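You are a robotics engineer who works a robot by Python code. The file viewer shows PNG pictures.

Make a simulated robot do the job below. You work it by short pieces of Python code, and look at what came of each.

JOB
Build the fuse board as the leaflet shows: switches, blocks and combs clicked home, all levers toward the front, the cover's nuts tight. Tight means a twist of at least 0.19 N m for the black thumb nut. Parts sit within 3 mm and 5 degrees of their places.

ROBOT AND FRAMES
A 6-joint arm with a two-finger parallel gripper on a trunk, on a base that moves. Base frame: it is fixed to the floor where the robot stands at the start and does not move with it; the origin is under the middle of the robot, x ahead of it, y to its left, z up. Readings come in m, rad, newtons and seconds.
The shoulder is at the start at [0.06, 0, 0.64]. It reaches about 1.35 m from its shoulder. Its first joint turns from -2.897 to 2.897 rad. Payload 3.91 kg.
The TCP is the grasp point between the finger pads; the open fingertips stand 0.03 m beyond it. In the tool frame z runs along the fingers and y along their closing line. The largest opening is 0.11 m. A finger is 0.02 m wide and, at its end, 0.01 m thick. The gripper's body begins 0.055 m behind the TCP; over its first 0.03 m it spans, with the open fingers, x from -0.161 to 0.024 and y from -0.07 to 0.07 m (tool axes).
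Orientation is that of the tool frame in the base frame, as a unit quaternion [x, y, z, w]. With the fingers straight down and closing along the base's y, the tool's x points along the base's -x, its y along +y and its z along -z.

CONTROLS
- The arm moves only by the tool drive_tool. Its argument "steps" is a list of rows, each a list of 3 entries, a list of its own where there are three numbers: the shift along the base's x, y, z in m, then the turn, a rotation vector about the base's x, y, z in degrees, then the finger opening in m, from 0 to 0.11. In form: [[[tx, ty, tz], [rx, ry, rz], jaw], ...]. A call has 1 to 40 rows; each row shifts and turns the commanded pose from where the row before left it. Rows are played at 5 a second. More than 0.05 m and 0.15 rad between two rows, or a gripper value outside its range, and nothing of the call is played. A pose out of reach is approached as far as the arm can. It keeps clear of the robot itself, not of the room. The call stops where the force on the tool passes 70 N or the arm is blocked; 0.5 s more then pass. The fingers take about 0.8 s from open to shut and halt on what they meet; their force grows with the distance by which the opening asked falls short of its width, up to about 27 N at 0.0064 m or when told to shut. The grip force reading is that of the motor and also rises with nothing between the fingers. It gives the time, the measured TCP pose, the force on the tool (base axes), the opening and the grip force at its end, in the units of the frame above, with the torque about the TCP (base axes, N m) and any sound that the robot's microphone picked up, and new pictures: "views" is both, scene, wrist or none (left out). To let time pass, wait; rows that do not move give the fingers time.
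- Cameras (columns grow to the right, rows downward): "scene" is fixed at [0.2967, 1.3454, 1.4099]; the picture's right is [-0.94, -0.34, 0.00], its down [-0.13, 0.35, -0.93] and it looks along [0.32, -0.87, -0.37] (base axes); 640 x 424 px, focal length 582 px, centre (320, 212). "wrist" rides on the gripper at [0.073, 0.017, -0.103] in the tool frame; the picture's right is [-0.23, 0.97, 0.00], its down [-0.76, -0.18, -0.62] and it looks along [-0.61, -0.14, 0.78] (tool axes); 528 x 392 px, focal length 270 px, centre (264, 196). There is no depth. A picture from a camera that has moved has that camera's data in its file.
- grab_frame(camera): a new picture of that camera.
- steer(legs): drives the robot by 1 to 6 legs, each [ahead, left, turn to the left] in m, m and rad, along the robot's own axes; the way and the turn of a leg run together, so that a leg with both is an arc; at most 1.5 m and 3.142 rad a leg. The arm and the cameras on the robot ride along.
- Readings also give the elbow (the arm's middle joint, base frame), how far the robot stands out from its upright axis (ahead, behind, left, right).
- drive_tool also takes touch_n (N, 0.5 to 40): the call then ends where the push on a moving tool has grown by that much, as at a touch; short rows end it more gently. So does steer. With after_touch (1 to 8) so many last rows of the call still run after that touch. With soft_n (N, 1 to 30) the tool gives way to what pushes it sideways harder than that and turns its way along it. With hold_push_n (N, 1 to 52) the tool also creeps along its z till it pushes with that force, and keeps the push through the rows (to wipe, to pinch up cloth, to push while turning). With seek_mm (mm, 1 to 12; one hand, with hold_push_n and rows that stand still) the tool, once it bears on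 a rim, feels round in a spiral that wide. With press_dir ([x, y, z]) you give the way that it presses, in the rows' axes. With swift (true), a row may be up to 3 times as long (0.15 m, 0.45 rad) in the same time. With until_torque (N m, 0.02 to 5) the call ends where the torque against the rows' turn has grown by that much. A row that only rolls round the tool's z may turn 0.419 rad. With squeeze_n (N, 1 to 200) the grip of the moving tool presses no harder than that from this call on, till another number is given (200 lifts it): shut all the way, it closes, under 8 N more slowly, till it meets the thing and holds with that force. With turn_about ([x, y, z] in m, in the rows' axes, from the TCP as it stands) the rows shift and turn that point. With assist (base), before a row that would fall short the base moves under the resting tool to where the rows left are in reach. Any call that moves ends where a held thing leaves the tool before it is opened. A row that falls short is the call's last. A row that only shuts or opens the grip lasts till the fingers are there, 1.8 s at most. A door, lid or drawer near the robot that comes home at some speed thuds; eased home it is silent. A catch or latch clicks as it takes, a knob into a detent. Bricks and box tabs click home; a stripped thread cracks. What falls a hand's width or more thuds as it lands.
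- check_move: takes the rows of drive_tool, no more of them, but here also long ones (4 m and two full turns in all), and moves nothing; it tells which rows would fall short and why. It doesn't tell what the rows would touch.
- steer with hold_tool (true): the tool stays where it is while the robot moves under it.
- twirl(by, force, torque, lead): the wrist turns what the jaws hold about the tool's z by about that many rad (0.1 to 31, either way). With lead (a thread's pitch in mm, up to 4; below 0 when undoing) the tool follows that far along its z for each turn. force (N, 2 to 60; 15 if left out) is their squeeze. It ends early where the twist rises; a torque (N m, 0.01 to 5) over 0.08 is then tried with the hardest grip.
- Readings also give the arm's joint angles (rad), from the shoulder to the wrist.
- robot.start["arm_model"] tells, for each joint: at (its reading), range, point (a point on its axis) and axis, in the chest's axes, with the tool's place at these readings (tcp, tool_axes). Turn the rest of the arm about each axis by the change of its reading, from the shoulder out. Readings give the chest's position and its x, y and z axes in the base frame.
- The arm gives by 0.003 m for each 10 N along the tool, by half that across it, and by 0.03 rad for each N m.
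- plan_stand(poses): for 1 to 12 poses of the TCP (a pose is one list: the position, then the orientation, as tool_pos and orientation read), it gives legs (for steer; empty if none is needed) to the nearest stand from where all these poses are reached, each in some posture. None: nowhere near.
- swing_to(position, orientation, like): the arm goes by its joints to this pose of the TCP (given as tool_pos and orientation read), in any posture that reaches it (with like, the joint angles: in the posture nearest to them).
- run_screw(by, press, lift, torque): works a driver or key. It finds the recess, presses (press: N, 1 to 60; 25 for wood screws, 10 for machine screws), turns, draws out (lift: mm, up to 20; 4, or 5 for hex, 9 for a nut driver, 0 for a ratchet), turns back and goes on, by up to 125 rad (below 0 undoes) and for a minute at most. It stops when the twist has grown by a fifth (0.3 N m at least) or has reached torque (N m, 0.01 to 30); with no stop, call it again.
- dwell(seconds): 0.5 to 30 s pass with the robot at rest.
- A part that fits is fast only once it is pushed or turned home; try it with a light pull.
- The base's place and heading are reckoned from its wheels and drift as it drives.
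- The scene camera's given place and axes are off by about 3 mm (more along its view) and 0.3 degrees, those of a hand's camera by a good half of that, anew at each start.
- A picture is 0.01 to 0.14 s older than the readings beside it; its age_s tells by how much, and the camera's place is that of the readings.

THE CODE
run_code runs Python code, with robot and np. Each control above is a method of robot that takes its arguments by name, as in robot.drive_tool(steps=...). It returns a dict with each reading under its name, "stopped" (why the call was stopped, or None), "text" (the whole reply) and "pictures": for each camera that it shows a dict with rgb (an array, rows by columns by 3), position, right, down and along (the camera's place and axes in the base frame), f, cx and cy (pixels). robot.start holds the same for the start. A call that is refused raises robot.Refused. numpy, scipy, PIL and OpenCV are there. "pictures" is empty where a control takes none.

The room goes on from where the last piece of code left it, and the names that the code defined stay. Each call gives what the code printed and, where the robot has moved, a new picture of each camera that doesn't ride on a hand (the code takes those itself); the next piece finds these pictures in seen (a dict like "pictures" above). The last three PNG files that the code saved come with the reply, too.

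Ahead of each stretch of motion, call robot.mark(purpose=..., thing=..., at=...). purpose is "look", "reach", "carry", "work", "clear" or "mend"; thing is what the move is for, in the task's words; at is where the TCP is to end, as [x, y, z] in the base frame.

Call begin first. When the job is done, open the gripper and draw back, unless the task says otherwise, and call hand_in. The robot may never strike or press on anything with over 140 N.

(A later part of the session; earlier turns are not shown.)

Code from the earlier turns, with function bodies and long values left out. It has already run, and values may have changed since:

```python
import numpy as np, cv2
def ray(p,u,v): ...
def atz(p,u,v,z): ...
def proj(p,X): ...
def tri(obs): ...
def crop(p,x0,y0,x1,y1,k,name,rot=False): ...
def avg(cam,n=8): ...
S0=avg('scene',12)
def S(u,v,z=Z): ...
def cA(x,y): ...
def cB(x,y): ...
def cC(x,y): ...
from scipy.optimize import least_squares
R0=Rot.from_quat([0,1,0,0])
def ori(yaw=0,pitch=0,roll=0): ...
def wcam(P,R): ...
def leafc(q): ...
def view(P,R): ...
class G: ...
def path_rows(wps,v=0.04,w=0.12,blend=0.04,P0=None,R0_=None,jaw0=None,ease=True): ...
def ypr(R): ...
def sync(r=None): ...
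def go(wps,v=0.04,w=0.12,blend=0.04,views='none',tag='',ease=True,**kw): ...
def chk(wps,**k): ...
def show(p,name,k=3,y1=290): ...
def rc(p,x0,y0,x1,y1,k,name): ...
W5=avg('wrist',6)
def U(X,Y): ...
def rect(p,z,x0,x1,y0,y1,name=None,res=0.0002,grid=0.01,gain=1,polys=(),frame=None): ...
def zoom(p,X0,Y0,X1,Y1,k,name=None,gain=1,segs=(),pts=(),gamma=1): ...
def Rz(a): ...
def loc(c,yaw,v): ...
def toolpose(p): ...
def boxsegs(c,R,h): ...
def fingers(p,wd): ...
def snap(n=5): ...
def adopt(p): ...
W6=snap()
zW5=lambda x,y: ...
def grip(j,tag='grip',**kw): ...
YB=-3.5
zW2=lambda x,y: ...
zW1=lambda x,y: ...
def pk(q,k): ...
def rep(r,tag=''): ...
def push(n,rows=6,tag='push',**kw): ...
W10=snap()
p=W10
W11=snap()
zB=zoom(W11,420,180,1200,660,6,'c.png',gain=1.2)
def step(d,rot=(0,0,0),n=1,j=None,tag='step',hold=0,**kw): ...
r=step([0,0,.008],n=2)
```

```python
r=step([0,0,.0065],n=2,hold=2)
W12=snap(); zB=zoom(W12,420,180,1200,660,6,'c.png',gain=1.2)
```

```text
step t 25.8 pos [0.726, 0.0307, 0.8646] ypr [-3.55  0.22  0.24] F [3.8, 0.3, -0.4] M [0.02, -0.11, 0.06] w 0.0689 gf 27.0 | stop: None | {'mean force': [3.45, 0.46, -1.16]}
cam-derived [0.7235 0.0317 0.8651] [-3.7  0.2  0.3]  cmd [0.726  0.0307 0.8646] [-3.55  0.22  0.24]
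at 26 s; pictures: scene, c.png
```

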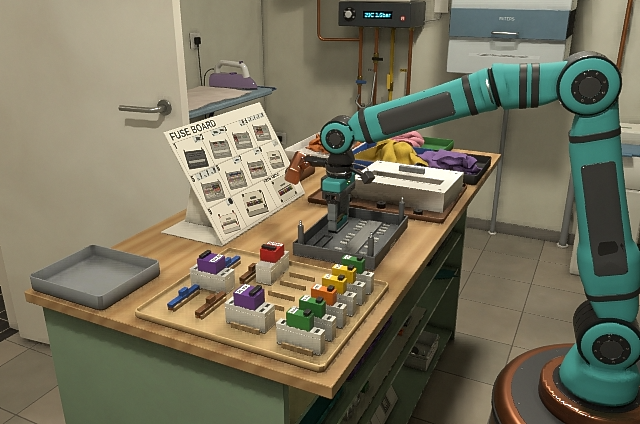

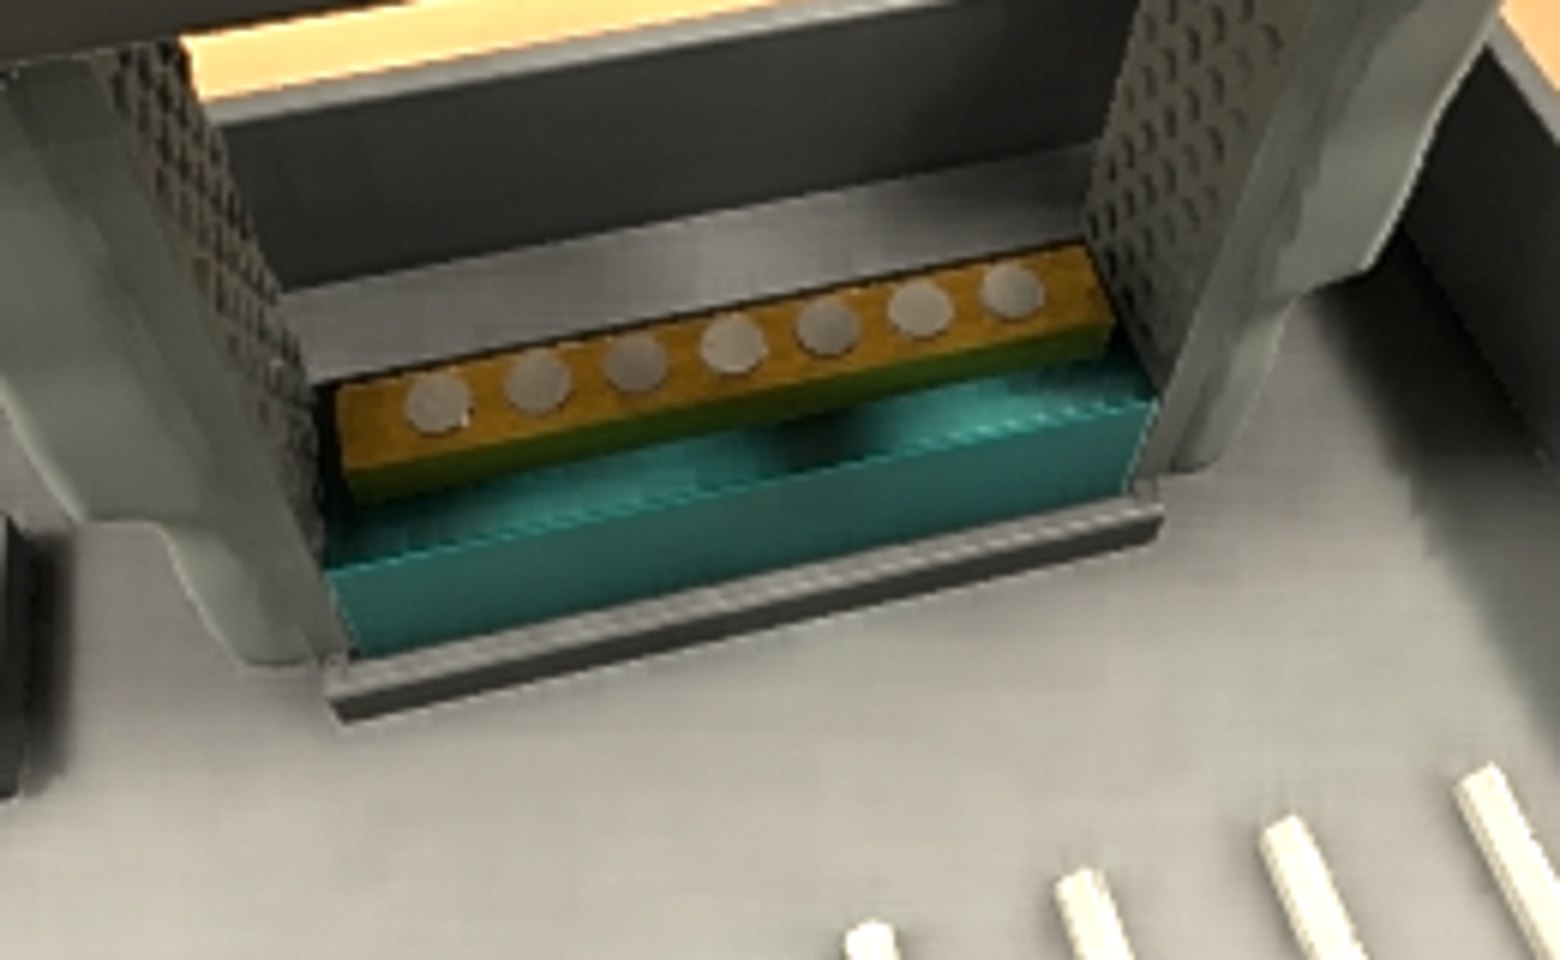

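```python
robot.mark(purpose='mend',thing='teal terminal block, higher grip',at=[.7255,.031,.868])
r=robot.drive_tool(steps=[[[.0005,0,-.0015],[0,0,0],0],[[0,0,0],[0,0,0],.079],[[0,0,.005],[0,0,0],.079],[[0,0,0],[0,0,0],.079],[[0,0,0],[0,0,0],0]]); sync(r); rep(r); G.jaw=0
W13=snap(); zB=zoom(W13,420,180,1200,660,6,'a.png',gain=1.2)
robot.mark(purpose='work',thing='press the teal terminal block home',at=[.7255,.031,.866])
r=push(25,6); print(r['text'])
W14=snap(); zB=zoom(W14,420,180,1200,660,6,'c.png',gain=1.2)
```

```text
t 28.1 pos [0.7256, 0.031, 0.8676] ypr [-3.55 -0.12  0.23] F [-1.0, 0.4, 1.2] M [0.01, 0.0, 0.0] w 0.0689 gf 26.8 | stop: None | {'mean force': [0.02, 0.31, 0.31]}
cam-derived [0.7235 0.032  0.8676] [-3.67  0.03  0.23]  cmd [0.7256 0.031  0.8676] [-3.55 -0.12  0.23]
push t 29.5 pos [0.725, 0.0308, 0.8663] ypr [-3.78  0.11  0.23] F [-1.5, -0.6, 25.0] M [0.01, 0.04, -0.02] w 0.0689 gf 27.1 | stop: None | {'mean force': [0.61, 0.92, 17.83], 'heard': 'snap'}
clock: 29.5
tool_pos: [0.725, 0.0308, 0.8663]
orientation: [0.033, 0.999, 0.002, 0.001]
force: [-1.5, -0.6, 25.0]
mean force: [0.61, 0.92, 17.83]
moment: [0.01, 0.04, -0.02]
grip_width: 0.0689
finger_force: 27.1
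joint angles: [-0.044, 0.15, 0.0, 1.773, 0.005, 1.215, 0.106]
elbow: [0.1923, 0.0071, 1.2197]
joints allow a turn about the tool's z of: [2.793, -2.967]
robot x, y, heading: [-0.0006, 0.0013, 0.0]
stands out: [0.888, 0.305, 0.305, 0.305]
chest position: [0.0611, -0.0004, 0.6404]
chest axes: [[1.0, 0.0, -0.002], [0.0, 1.0, -0.0001], [0.002, 0.0001, 1.0]]
heard: snap
cam-derived [0.7246 0.0318 0.8664] [-3.66  0.07  0.23]  cmd [0.725  0.0308 0.8663] [-3.78  0.11  0.23]
at 30 s; pictures: scene, a.png, c.png
```

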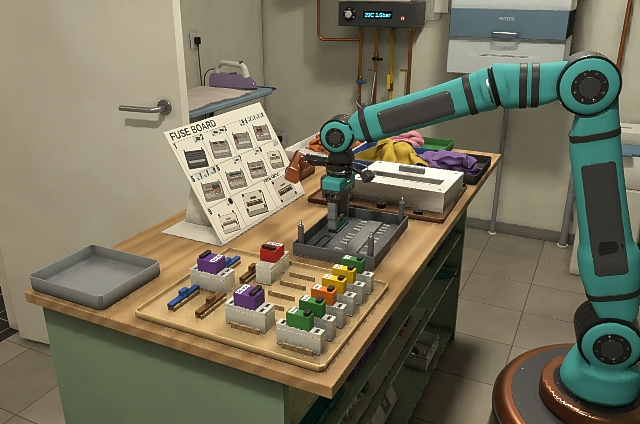

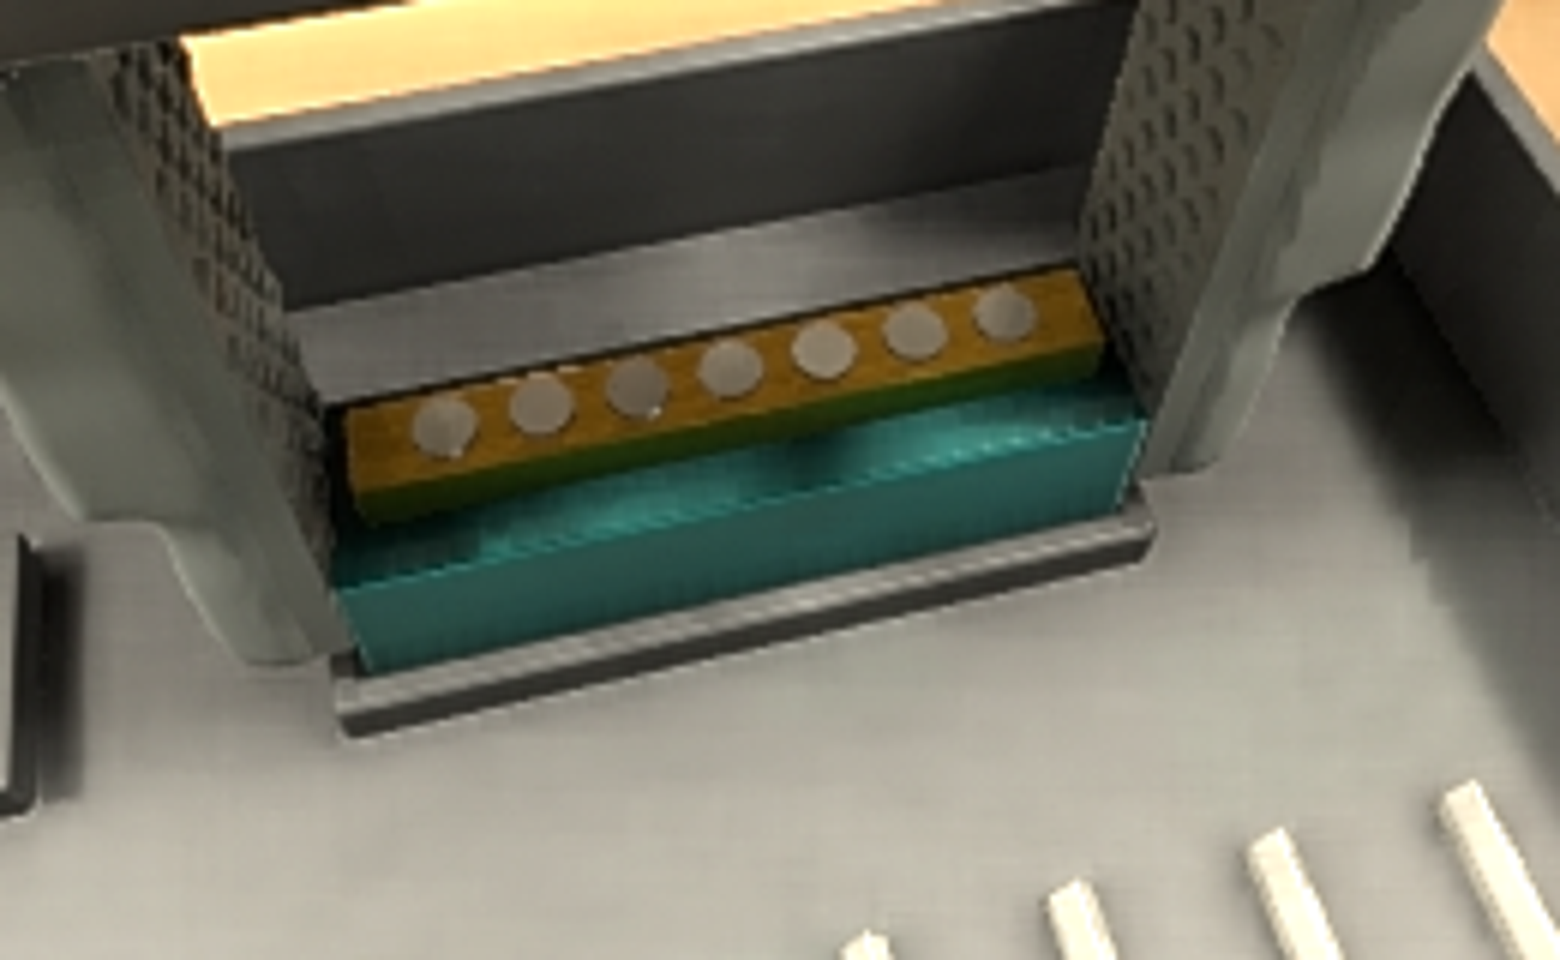

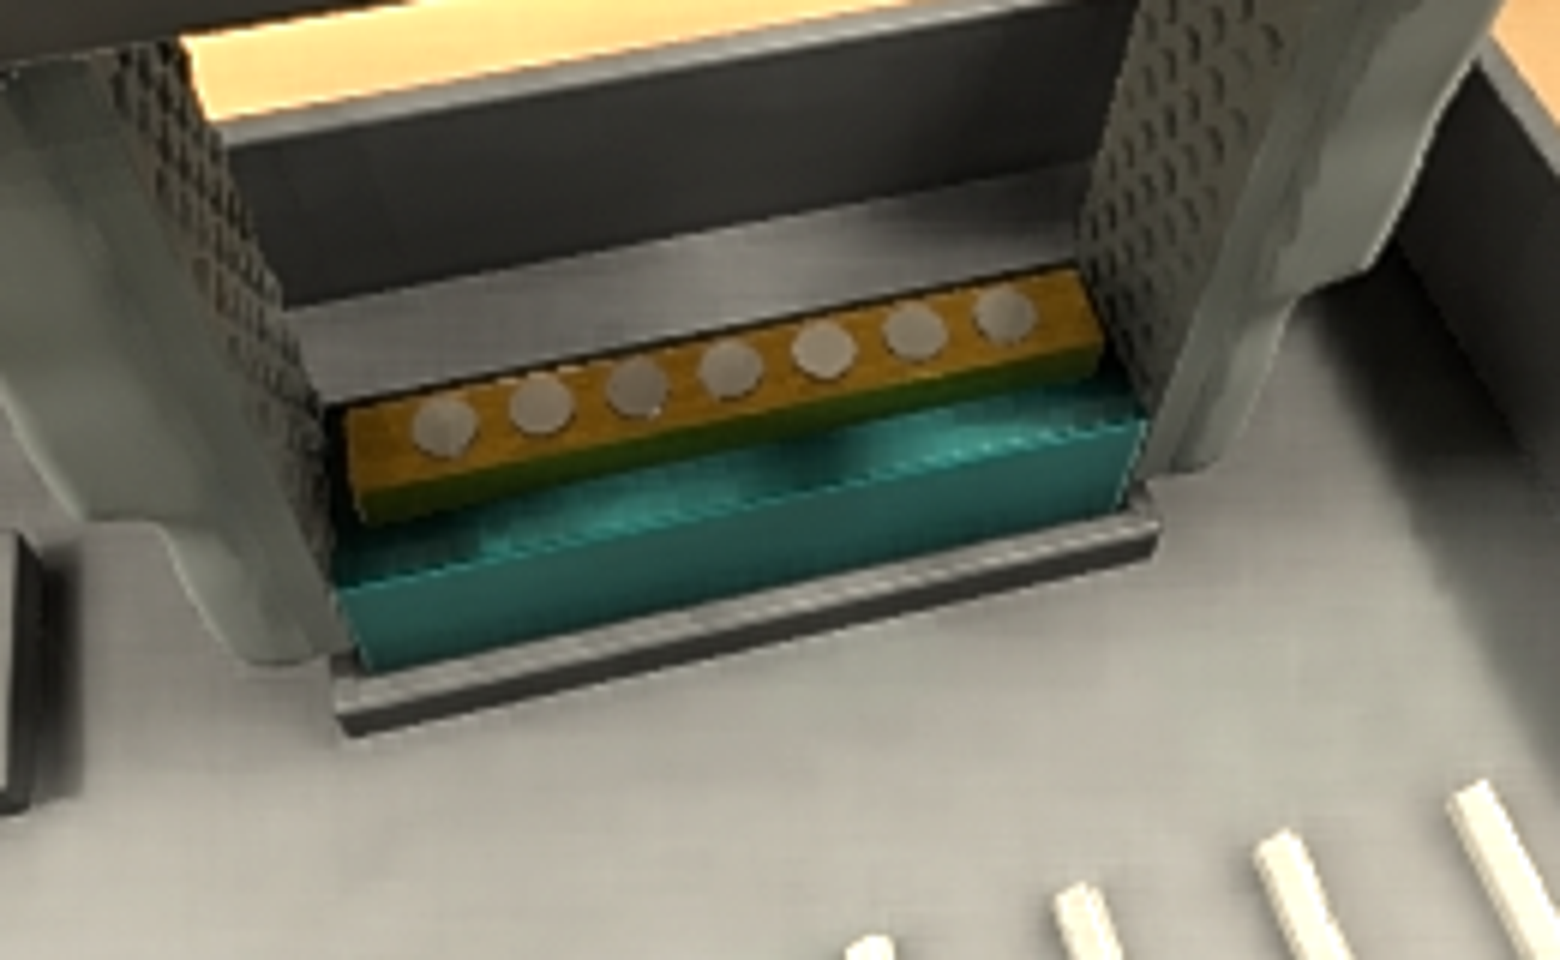

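```python
r=step([0,0,.0112],n=3,hold=2,tag='pull')
W15=snap(); zB=zoom(W15,420,180,1200,660,6,'c.png',gain=1.2)
```

```text
pull t 30.6 pos [0.7251, 0.0309, 0.8663] ypr [-3.78 -0.01  0.23] F [-0.1, 1.1, 1.3] M [0.05, -0.05, -0.05] w 0.0689 gf 27.6 | stop: None | {'mean force': [-1.52, 1.0, 1.97]}
cam-derived [0.7246 0.0317 0.8665] [-3.66  0.01  0.21]  cmd [0.7251 0.0309 0.8663] [-3.78 -0.01  0.23]
at 31 s; pictures: scene, c.png
```

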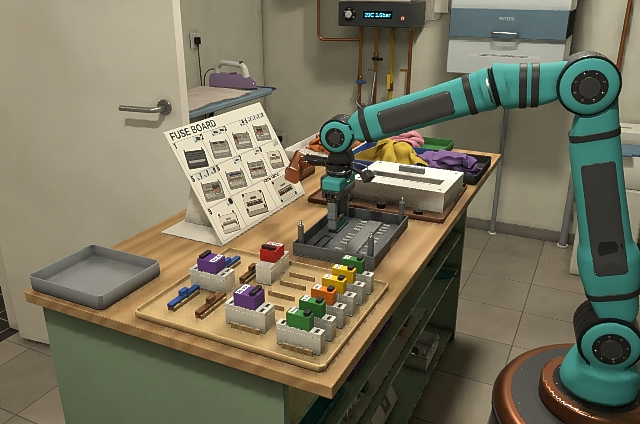

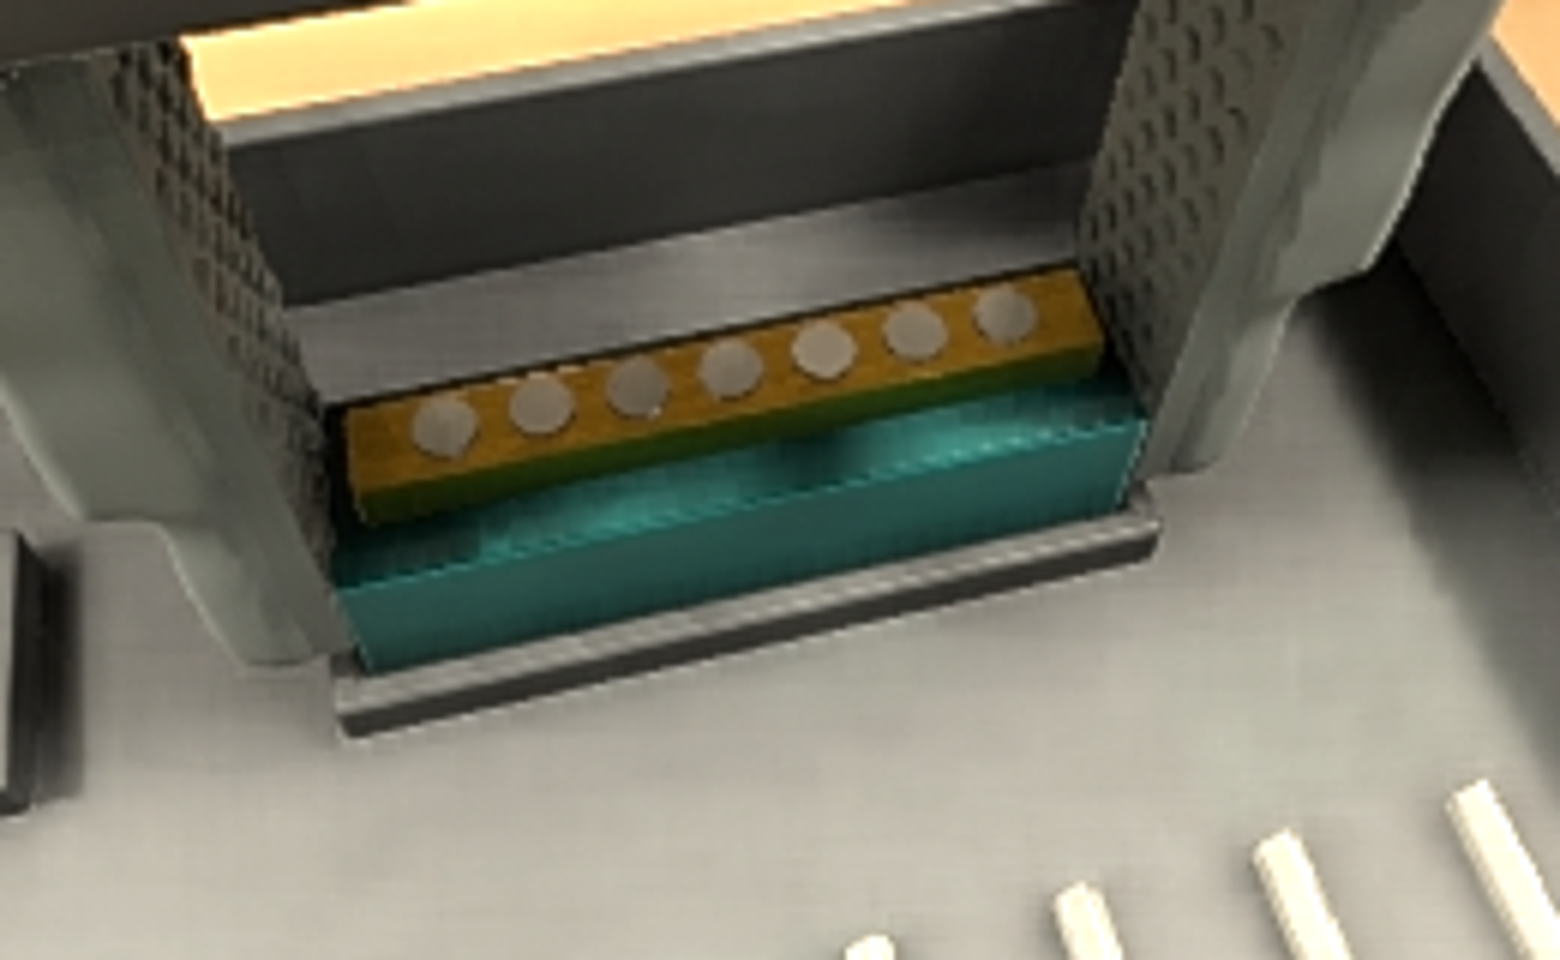

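```python
r=step([0,0,.0025],n=1,hold=2,tag='pull')
W15=snap(); zB=zoom(W15,420,180,1200,660,6,'c.png',gain=1.2)
```

```text
pull t 31.3 pos [0.7251, 0.0309, 0.8663] ypr [-3.78 -0.01  0.23] F [-0.5, 0.2, -7.8] M [0.01, -0.06, -0.02] w 0.0689 gf 26.7 | stop: None | {'mean force': [-0.37, 1.25, -6.35]}
cam-derived [0.7246 0.0317 0.8664] [-3.66  0.01  0.21]  cmd [0.7251 0.0309 0.8663] [-3.78 -0.01  0.23]
at 31 s; pictures: scene, c.png
```

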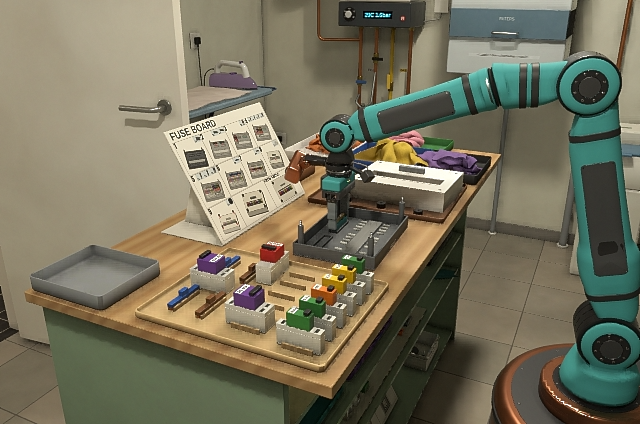

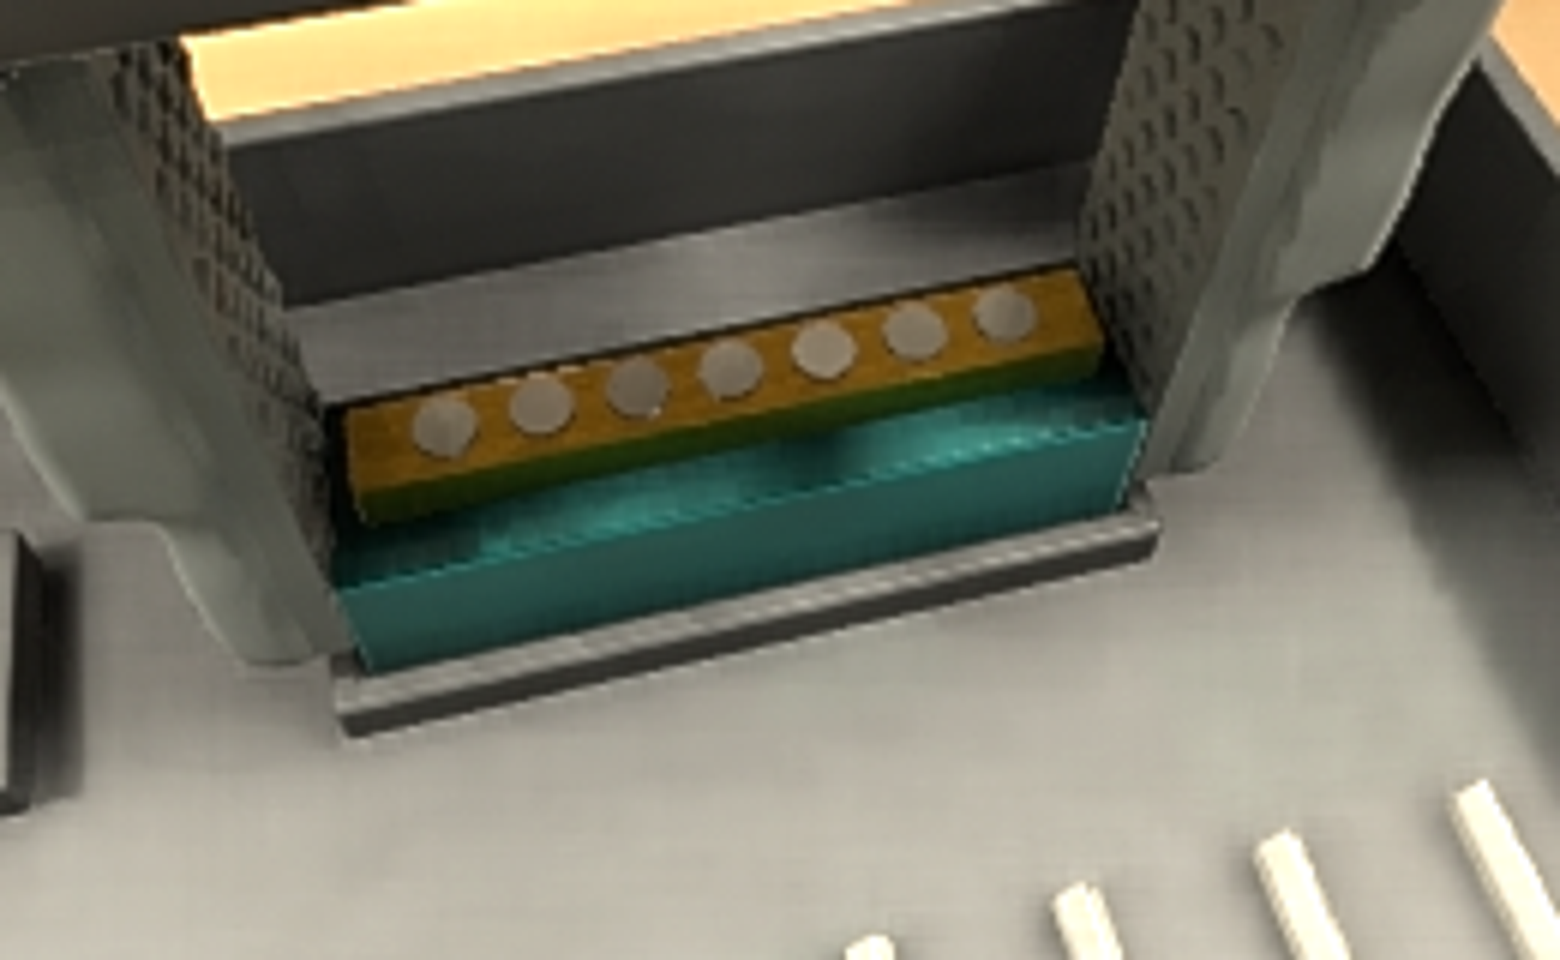

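```python
def aty(p,u,v,y):
    o,d=ray(p,u,v); return o+d*(y-o[1])/d[1]
for uv in ((415,182),(395,172),(421,123),(440,132),(575,178),(591,165),(562,166)):
    print(uv,aty(S0,*uv,.554)-np.array([.3156,.554,1.0832]))
S1=avg('scene',6); crop(S1,270,110,520,270,6,'a.png')
print('blue corner',tri([(W5,*U(1297,178)),(S0,*cC(497,72))]),tri([(W5,*U(1297,178)),(W6,*U(1545,92))]))
print('orange',[S(u,v,.88) for u,v in ((312,145),(340,135),(372,131))])
```

```text
(415, 182) [0.1255 0.     0.0593]
(395, 172) [0.1554 0.     0.0711]
(421, 123) [0.1224 0.     0.1454]
(440, 132) [0.0956 0.     0.135 ]
(575, 178) [-0.0828  0.      0.0889]
(591, 165) [-0.0989  0.      0.1083]
(562, 166) [-0.0649  0.      0.1033]
blue corner (array([ 0.8997, -0.5231,  0.8341]), [0.001965704776530103, 0.001965704776529959]) (array([ 0.8864, -0.5016,  0.8541]), [0.0008462682937130287, 0.0008462682937128743])
orange [array([ 1.001, -0.499,  0.88 ]), array([ 0.954, -0.668,  0.88 ]), array([ 0.859, -0.769,  0.88 ])]
at 31 s; pictures: a.png
```

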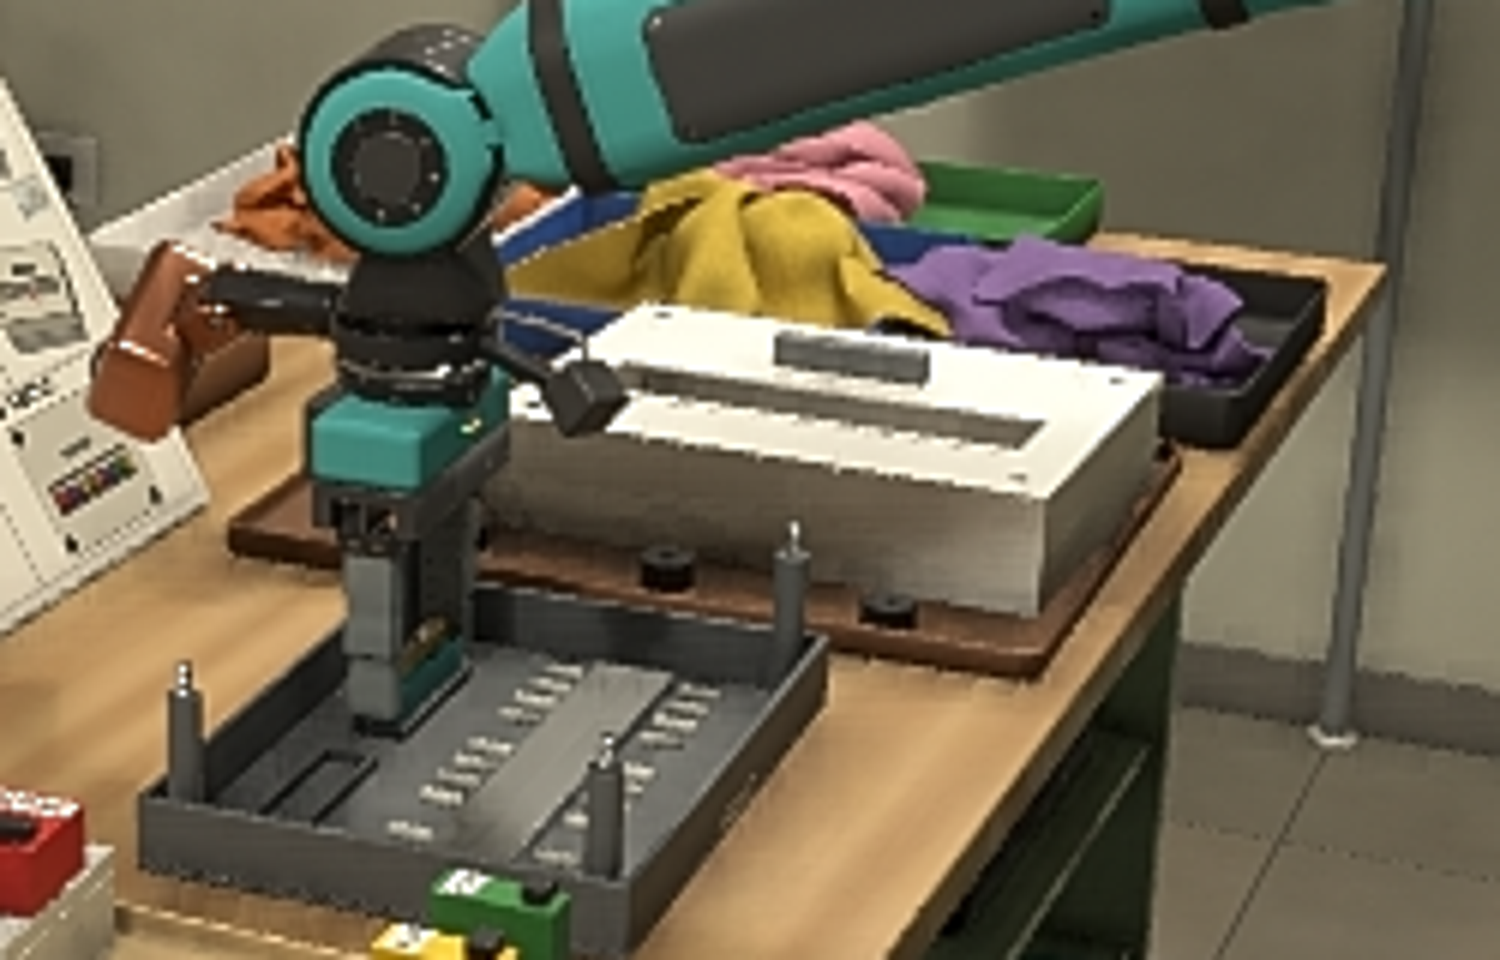

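```python
adopt(W15); G.P[2]+=.0023
robot.mark(purpose='clear',thing='teal terminal block',at=[.7246,.032,.94])
r=grip(.084,'open')
robot.mark(purpose='reach',thing='dark terminal block',at=[.792,-.366,.8665])
r=go([([.7246,.0317,.955],None,None),([.79,-.34,.96],ori(-22.9),None),([.7923,-.366,.92],None,None),([.7923,-.366,.867],None,None)],blend=.04)
W16=snap(); zA=zoom(W16,420,180,1200,660,6,'a.png',gain=1.3,segs=boxsegs([.7922,-.366,.8325],Rz(-22.94),[.009,.036,.01]))
```

```text
open t 32.3 pos [0.725, 0.0305, 0.8662] ypr [-3.78 -0.01  0.23] F [0.1, 0.1, 0.8] M [0.01, 0.01, 0.0] w 0.0842 gf 0.2 | stop: None | {'mean force': [0.11, 0.36, -0.1]}
 t 36.5 pos [0.7936, -0.3706, 0.8676] ypr [-22.73   0.11   0.02] F [-0.6, 0.6, -0.3] M [-0.02, 0.03, 0.01] w 0.0842 gf 0.2 | stop: None | {}
cam-derived [ 0.7934 -0.3684  0.8663] [-22.86  -0.04   0.03]  cmd [ 0.7923 -0.366   0.867 ] [-22.9  -0.    0. ]
at 37 s; pictures: scene, a.png
```

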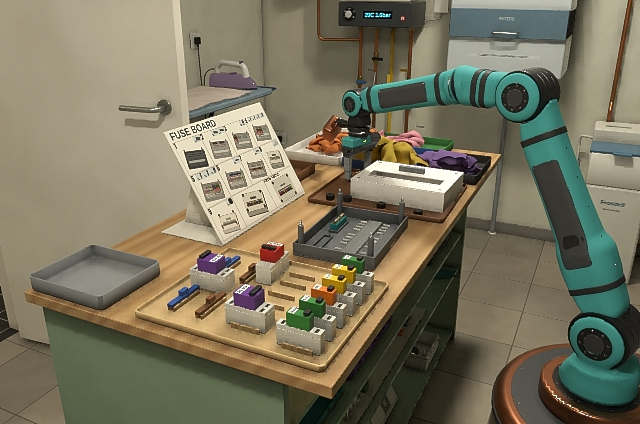

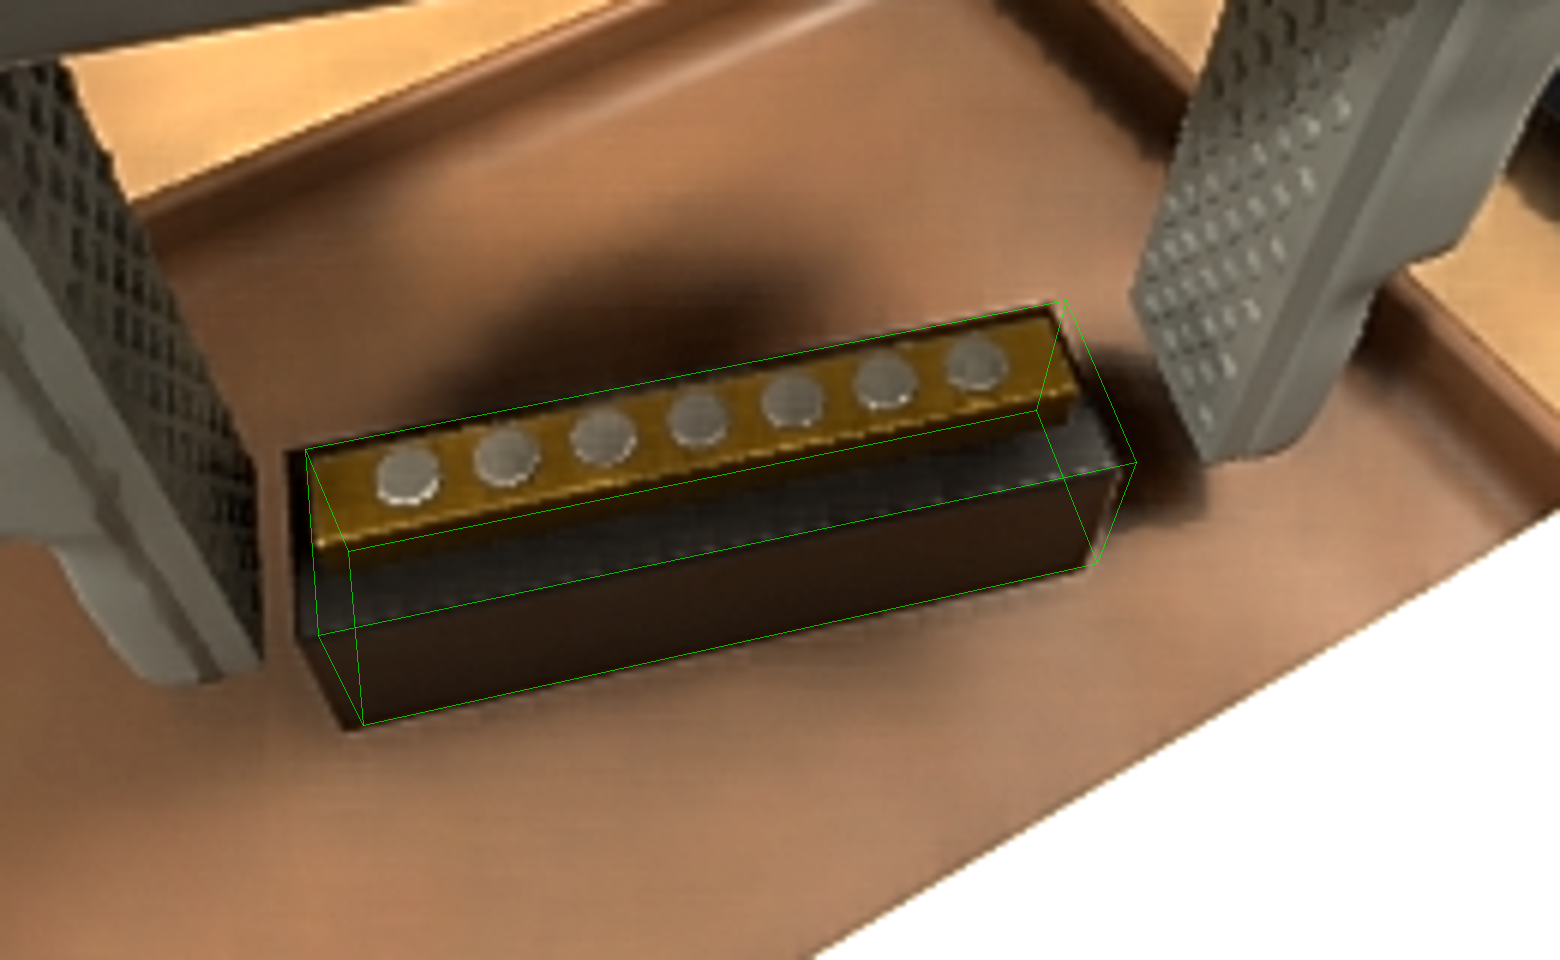

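```python
def fitblock(p,bl,L=.072):
    def res(q): return np.concatenate([proj(p,p['P']+(p['R']*R0.inv()).apply(loc(q[:3],q[3],[sx*.009,sy*L/2,t*.02])))-uv for (sx,sy,t),uv in bl])
    r=least_squares(res,[0,0,-.038,0]); wpos=p['P']+(p['R']*R0.inv()).apply(r.x[:3]); print('in hand',r.x,'rms',np.std(r.fun).round(2),'world',wpos); return r.x,wpos
q,wp=fitblock(W16,[((1,1,1),zA(286,452)),((1,-1,1),zA(1050,304)),((-1,-1,1),zA(1122,466)),((-1,1,1),zA(297,640)),((-1,1,0),zA(345,732)),((-1,-1,0),zA(1084,569))])
adopt(W16)
d=np.r_[wp[:2]-W16['P'][:2]-Rz(-22.9).apply([.0006,-.0003,0])[:2],q[2]+.0425]; print(d)
r=robot.drive_tool(steps=[[d.tolist(),[0,0,float(q[3])],.082],[[0,0,0],[0,0,0],0]]); rep(r); G.jaw=0; G.P=G.P+d; G.R=Rz(q[3])*G.R
if .064<r['grip_width']<.074:
    robot.mark(purpose='carry',thing='dark terminal block',at=[.731,.136,.867])
    r=go([([.792,-.36,.955],None,None),([.755,-.08,.975],ori(-8),None),([.731,.136,.965],ori(YB),None),([.7308,.1355,.886],None,None)],blend=.04)
    W17=snap(); show(W17,'b.png'); zB=zoom(W17,420,180,1200,660,6,'c.png',gain=1.4)
```

```text
in hand [-0.0024  0.0034 -0.0434 -0.1075] rms 0.17 world [ 0.7925 -0.3643  0.823 ]
[-0.0013  0.0046 -0.0009]
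 t 37.6 pos [0.7919, -0.3624, 0.867] ypr [-23.32  -0.14   0.09] F [0.9, -0.2, 2.4] M [-0.04, -0.01, 0.02] w 0.0691 gf 26.5 | stop: None | {}
 t 42.7 pos [0.7299, 0.1368, 0.8886] ypr [-3.55 -0.23 -0.01] F [0.1, 0.1, -0.5] M [-0.03, -0.02, 0.03] w 0.0691 gf 26.5 | stop: None | {}
cam-derived [0.7294 0.1378 0.8887] [-3.63 -0.25 -0.04]  cmd [0.7308 0.1355 0.886 ] [-3.5 -0.   0. ]
at 43 s; pictures: scene, b.png, c.png
```

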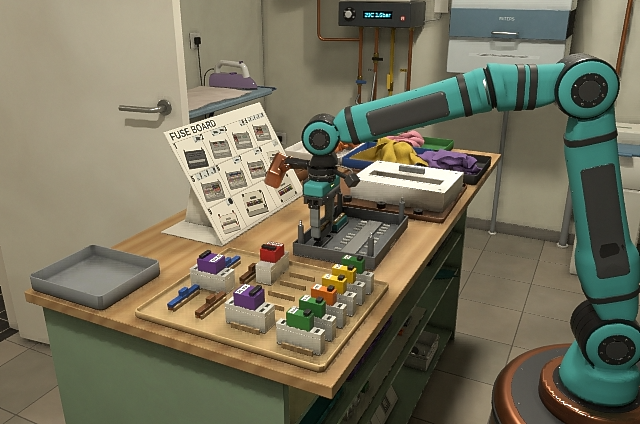

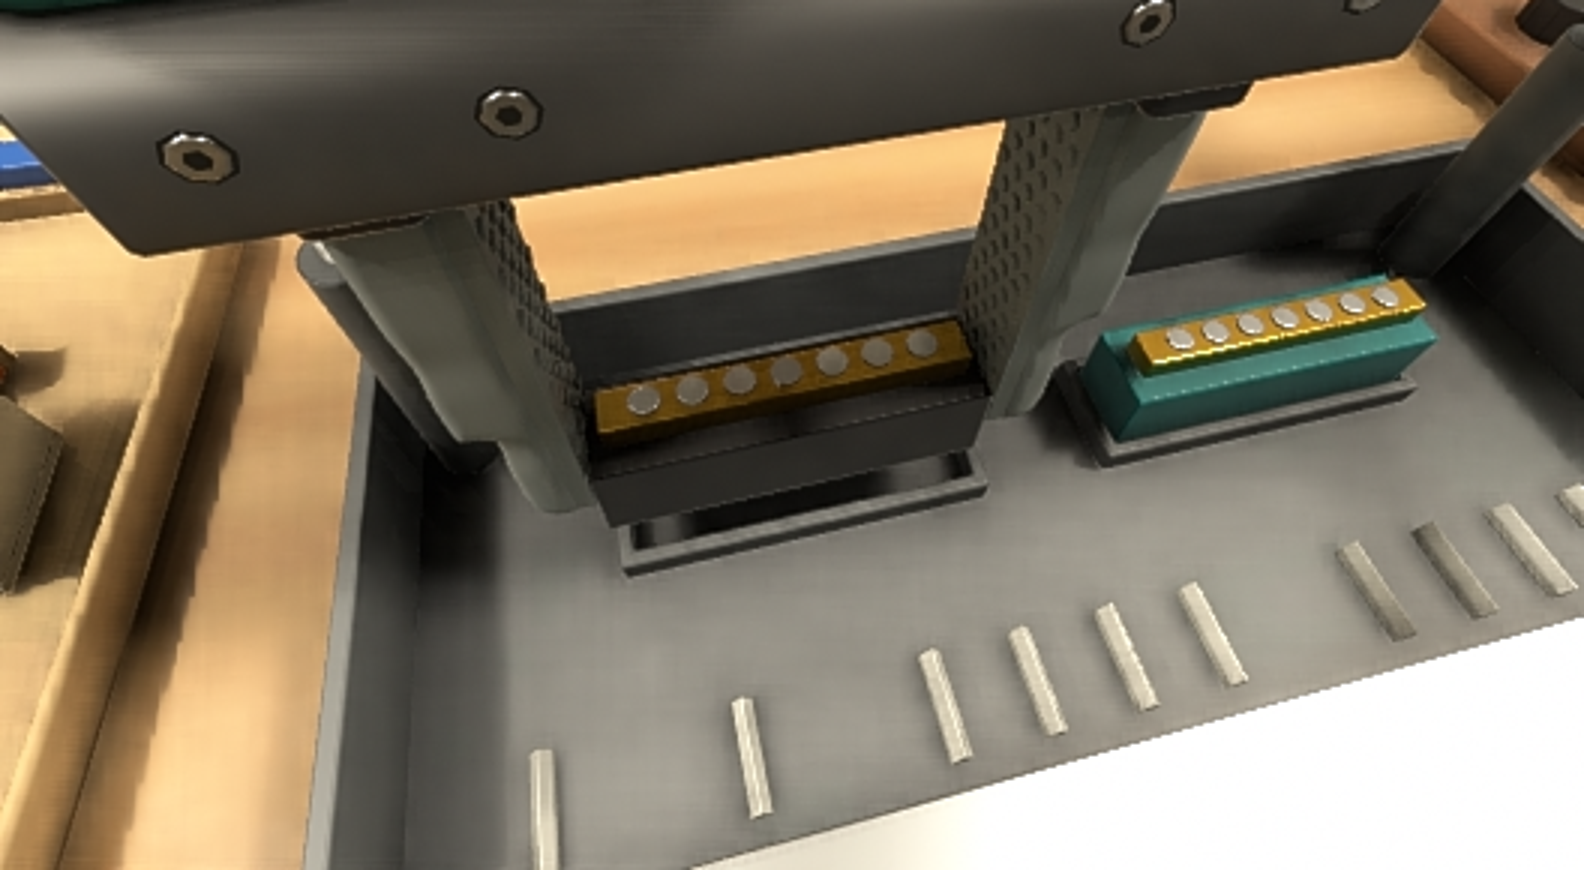

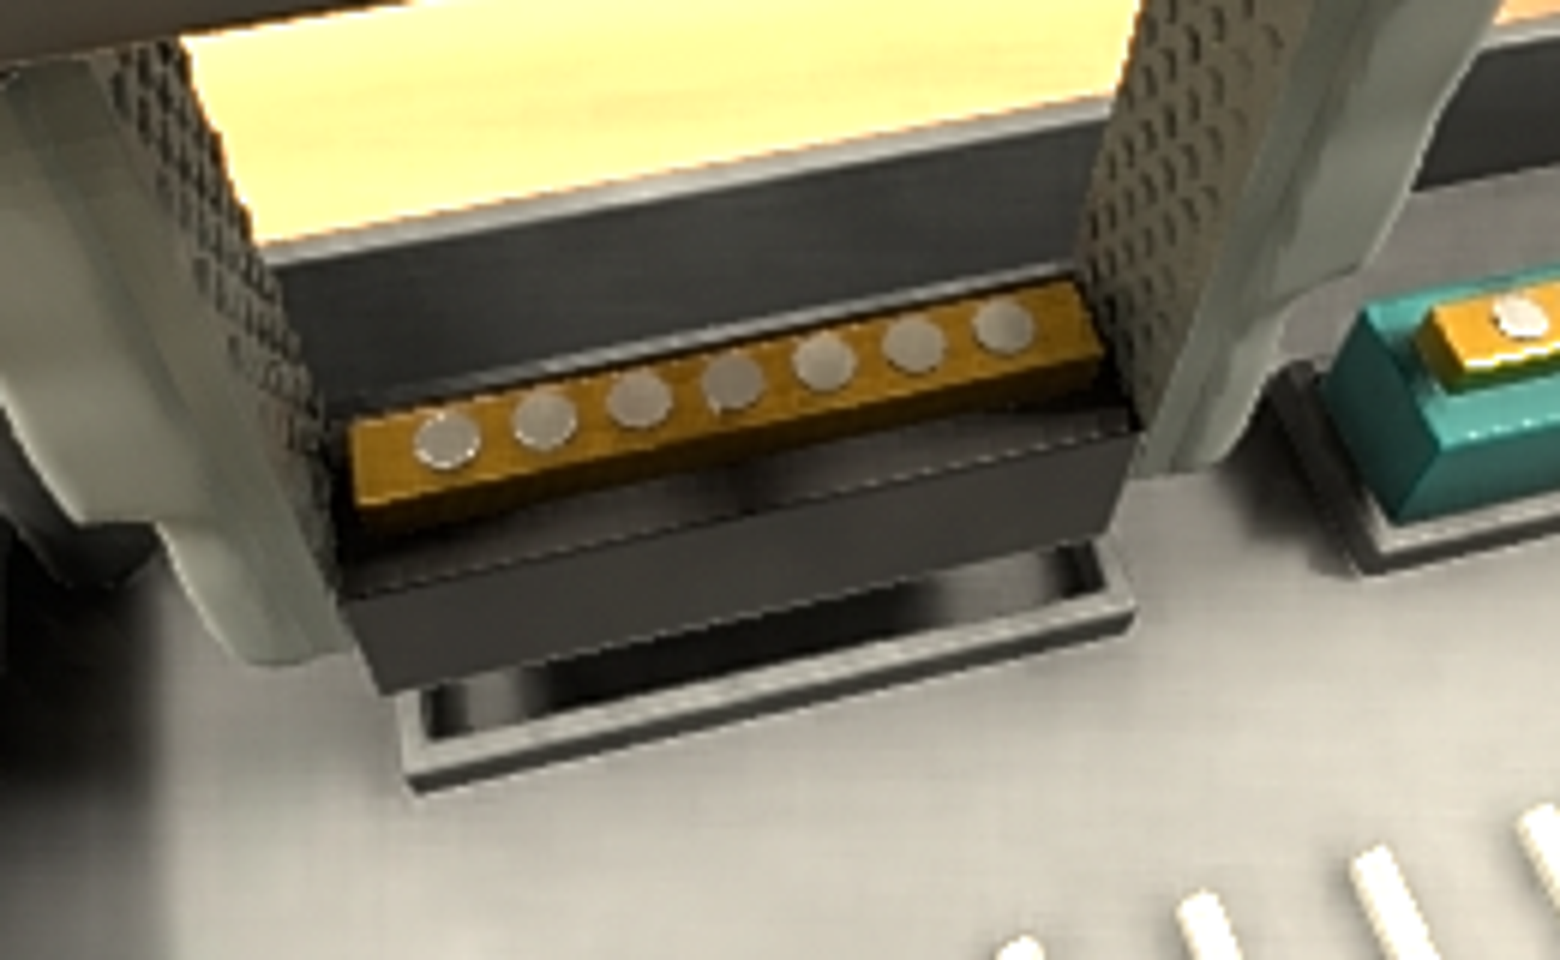

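```python
def fitpocket(p,fl,fr,flb,frb,L=.078):
    ob=[((-1,1,0),fl),((-1,1,1),flb),((-1,-1,0),fr),((-1,-1,1),frb)]
    r=least_squares(lambda q:np.concatenate([proj(p,loc(q[:3],q[3],[sx*.012,sy*L/2,-t*.006]))-uv for (sx,sy,t),uv in ob]),[p['P'][0],p['P'][1],.83,-3.5]); print('pocket',r.x,np.std(r.fun)); return r.x
a=fitpocket(W15,zB(335,712),zB(1161,523),zB(347,738),zB(1152,553))
print('teal centre when seated',W15['P']+(W15['R']*R0.inv()).apply([.0006,-.0003,-.0428]))
b=fitpocket(W17,zB(404,776),zB(1137,606),zB(415,797),zB(1130,631))
q,wp=fitblock(W17,[((-1,1,1),zB(342,602)),((-1,1,0),zB(385,695)),((-1,-1,1),zB(1143,428)),((-1,-1,0),zB(1106,530))])
print('teal pocket in W17',fitpocket(W17,U(1098,458),U(1417,385),U(1103,467),U(1408,398)))
```

```text
pocket [ 0.7243  0.0319  0.8304 -3.262 ] 0.15977350562422804
teal centre when seated [0.7252 0.0316 0.8236]
pocket [ 0.7301  0.135   0.8303 -3.3665] 0.18113700821758394
in hand [ 0.0009 -0.0003 -0.0442  0.4914] rms 0.11 world [0.7301 0.1374 0.8445]
pocket [ 0.7227  0.0321  0.8336 -3.6249] 1.2762717366878273
teal pocket in W17 [ 0.7227  0.0321  0.8336 -3.6249]
at 43 s; pictures: none, as the robot has not moved
```

```python
adopt(W17)
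tx,ty=W17['P'][0]+.0005,W17['P'][1]-.0026
robot.mark(purpose='work',thing='dark terminal block into the left pocket',at=[tx,ty,.868])
r=go([([tx,ty,.880],ori(-3.93),None),([tx,ty,.864],None,None)],v=.004,blend=.002,touch_n=8)
W18=snap(); zB=zoom(W18,420,180,1200,660,6,'a.png',gain=1.4)
if r['tool_pos'][2]<.8725:
    r=push(25,5)
    if r.get('heard'): r=step([0,0,.0132],n=3,hold=2,tag='pull')
    W19=snap(); zB=zoom(W19,420,180,1200,660,6,'c.png',gain=1.4)
```

```text
t 45.0 pos [0.7321, 0.1341, 0.8691] ypr [-3.9   0.11  0.12] F [-0.6, -1.8, 1.9] M [0.0, 0.02, 0.01] w 0.0691 gf 26.6 | stop: stopped in row 8: the force on the tool changed by as much as was asked; the commanded pose now lies on the row's line, as far along as the tool got | {'heard': 'snap', 'stopped in row 8': "the force on the tool changed by as much as was asked; the commanded pose now lies on the row's line, as far along as the tool got"}
cam-derived [0.7317 0.1352 0.8693] [-3.88  0.14  0.06]  cmd [0.7321 0.1341 0.8691] [-3.9   0.11  0.12]
push t 46.2 pos [0.732, 0.134, 0.869] ypr [-4.01  0.34  0.13] F [3.6, 1.3, 24.8] M [0.03, 0.01, 0.01] w 0.0691 gf 27.0 | stop: None | {'mean force': [3.98, 0.69, 17.1]}
cam-derived [0.731  0.136  0.8684] [-3.96  0.41  0.15]  cmd [0.732 0.134 0.869] [-4.01  0.34  0.13]
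at 46 s; pictures: scene, a.png, c.png
```

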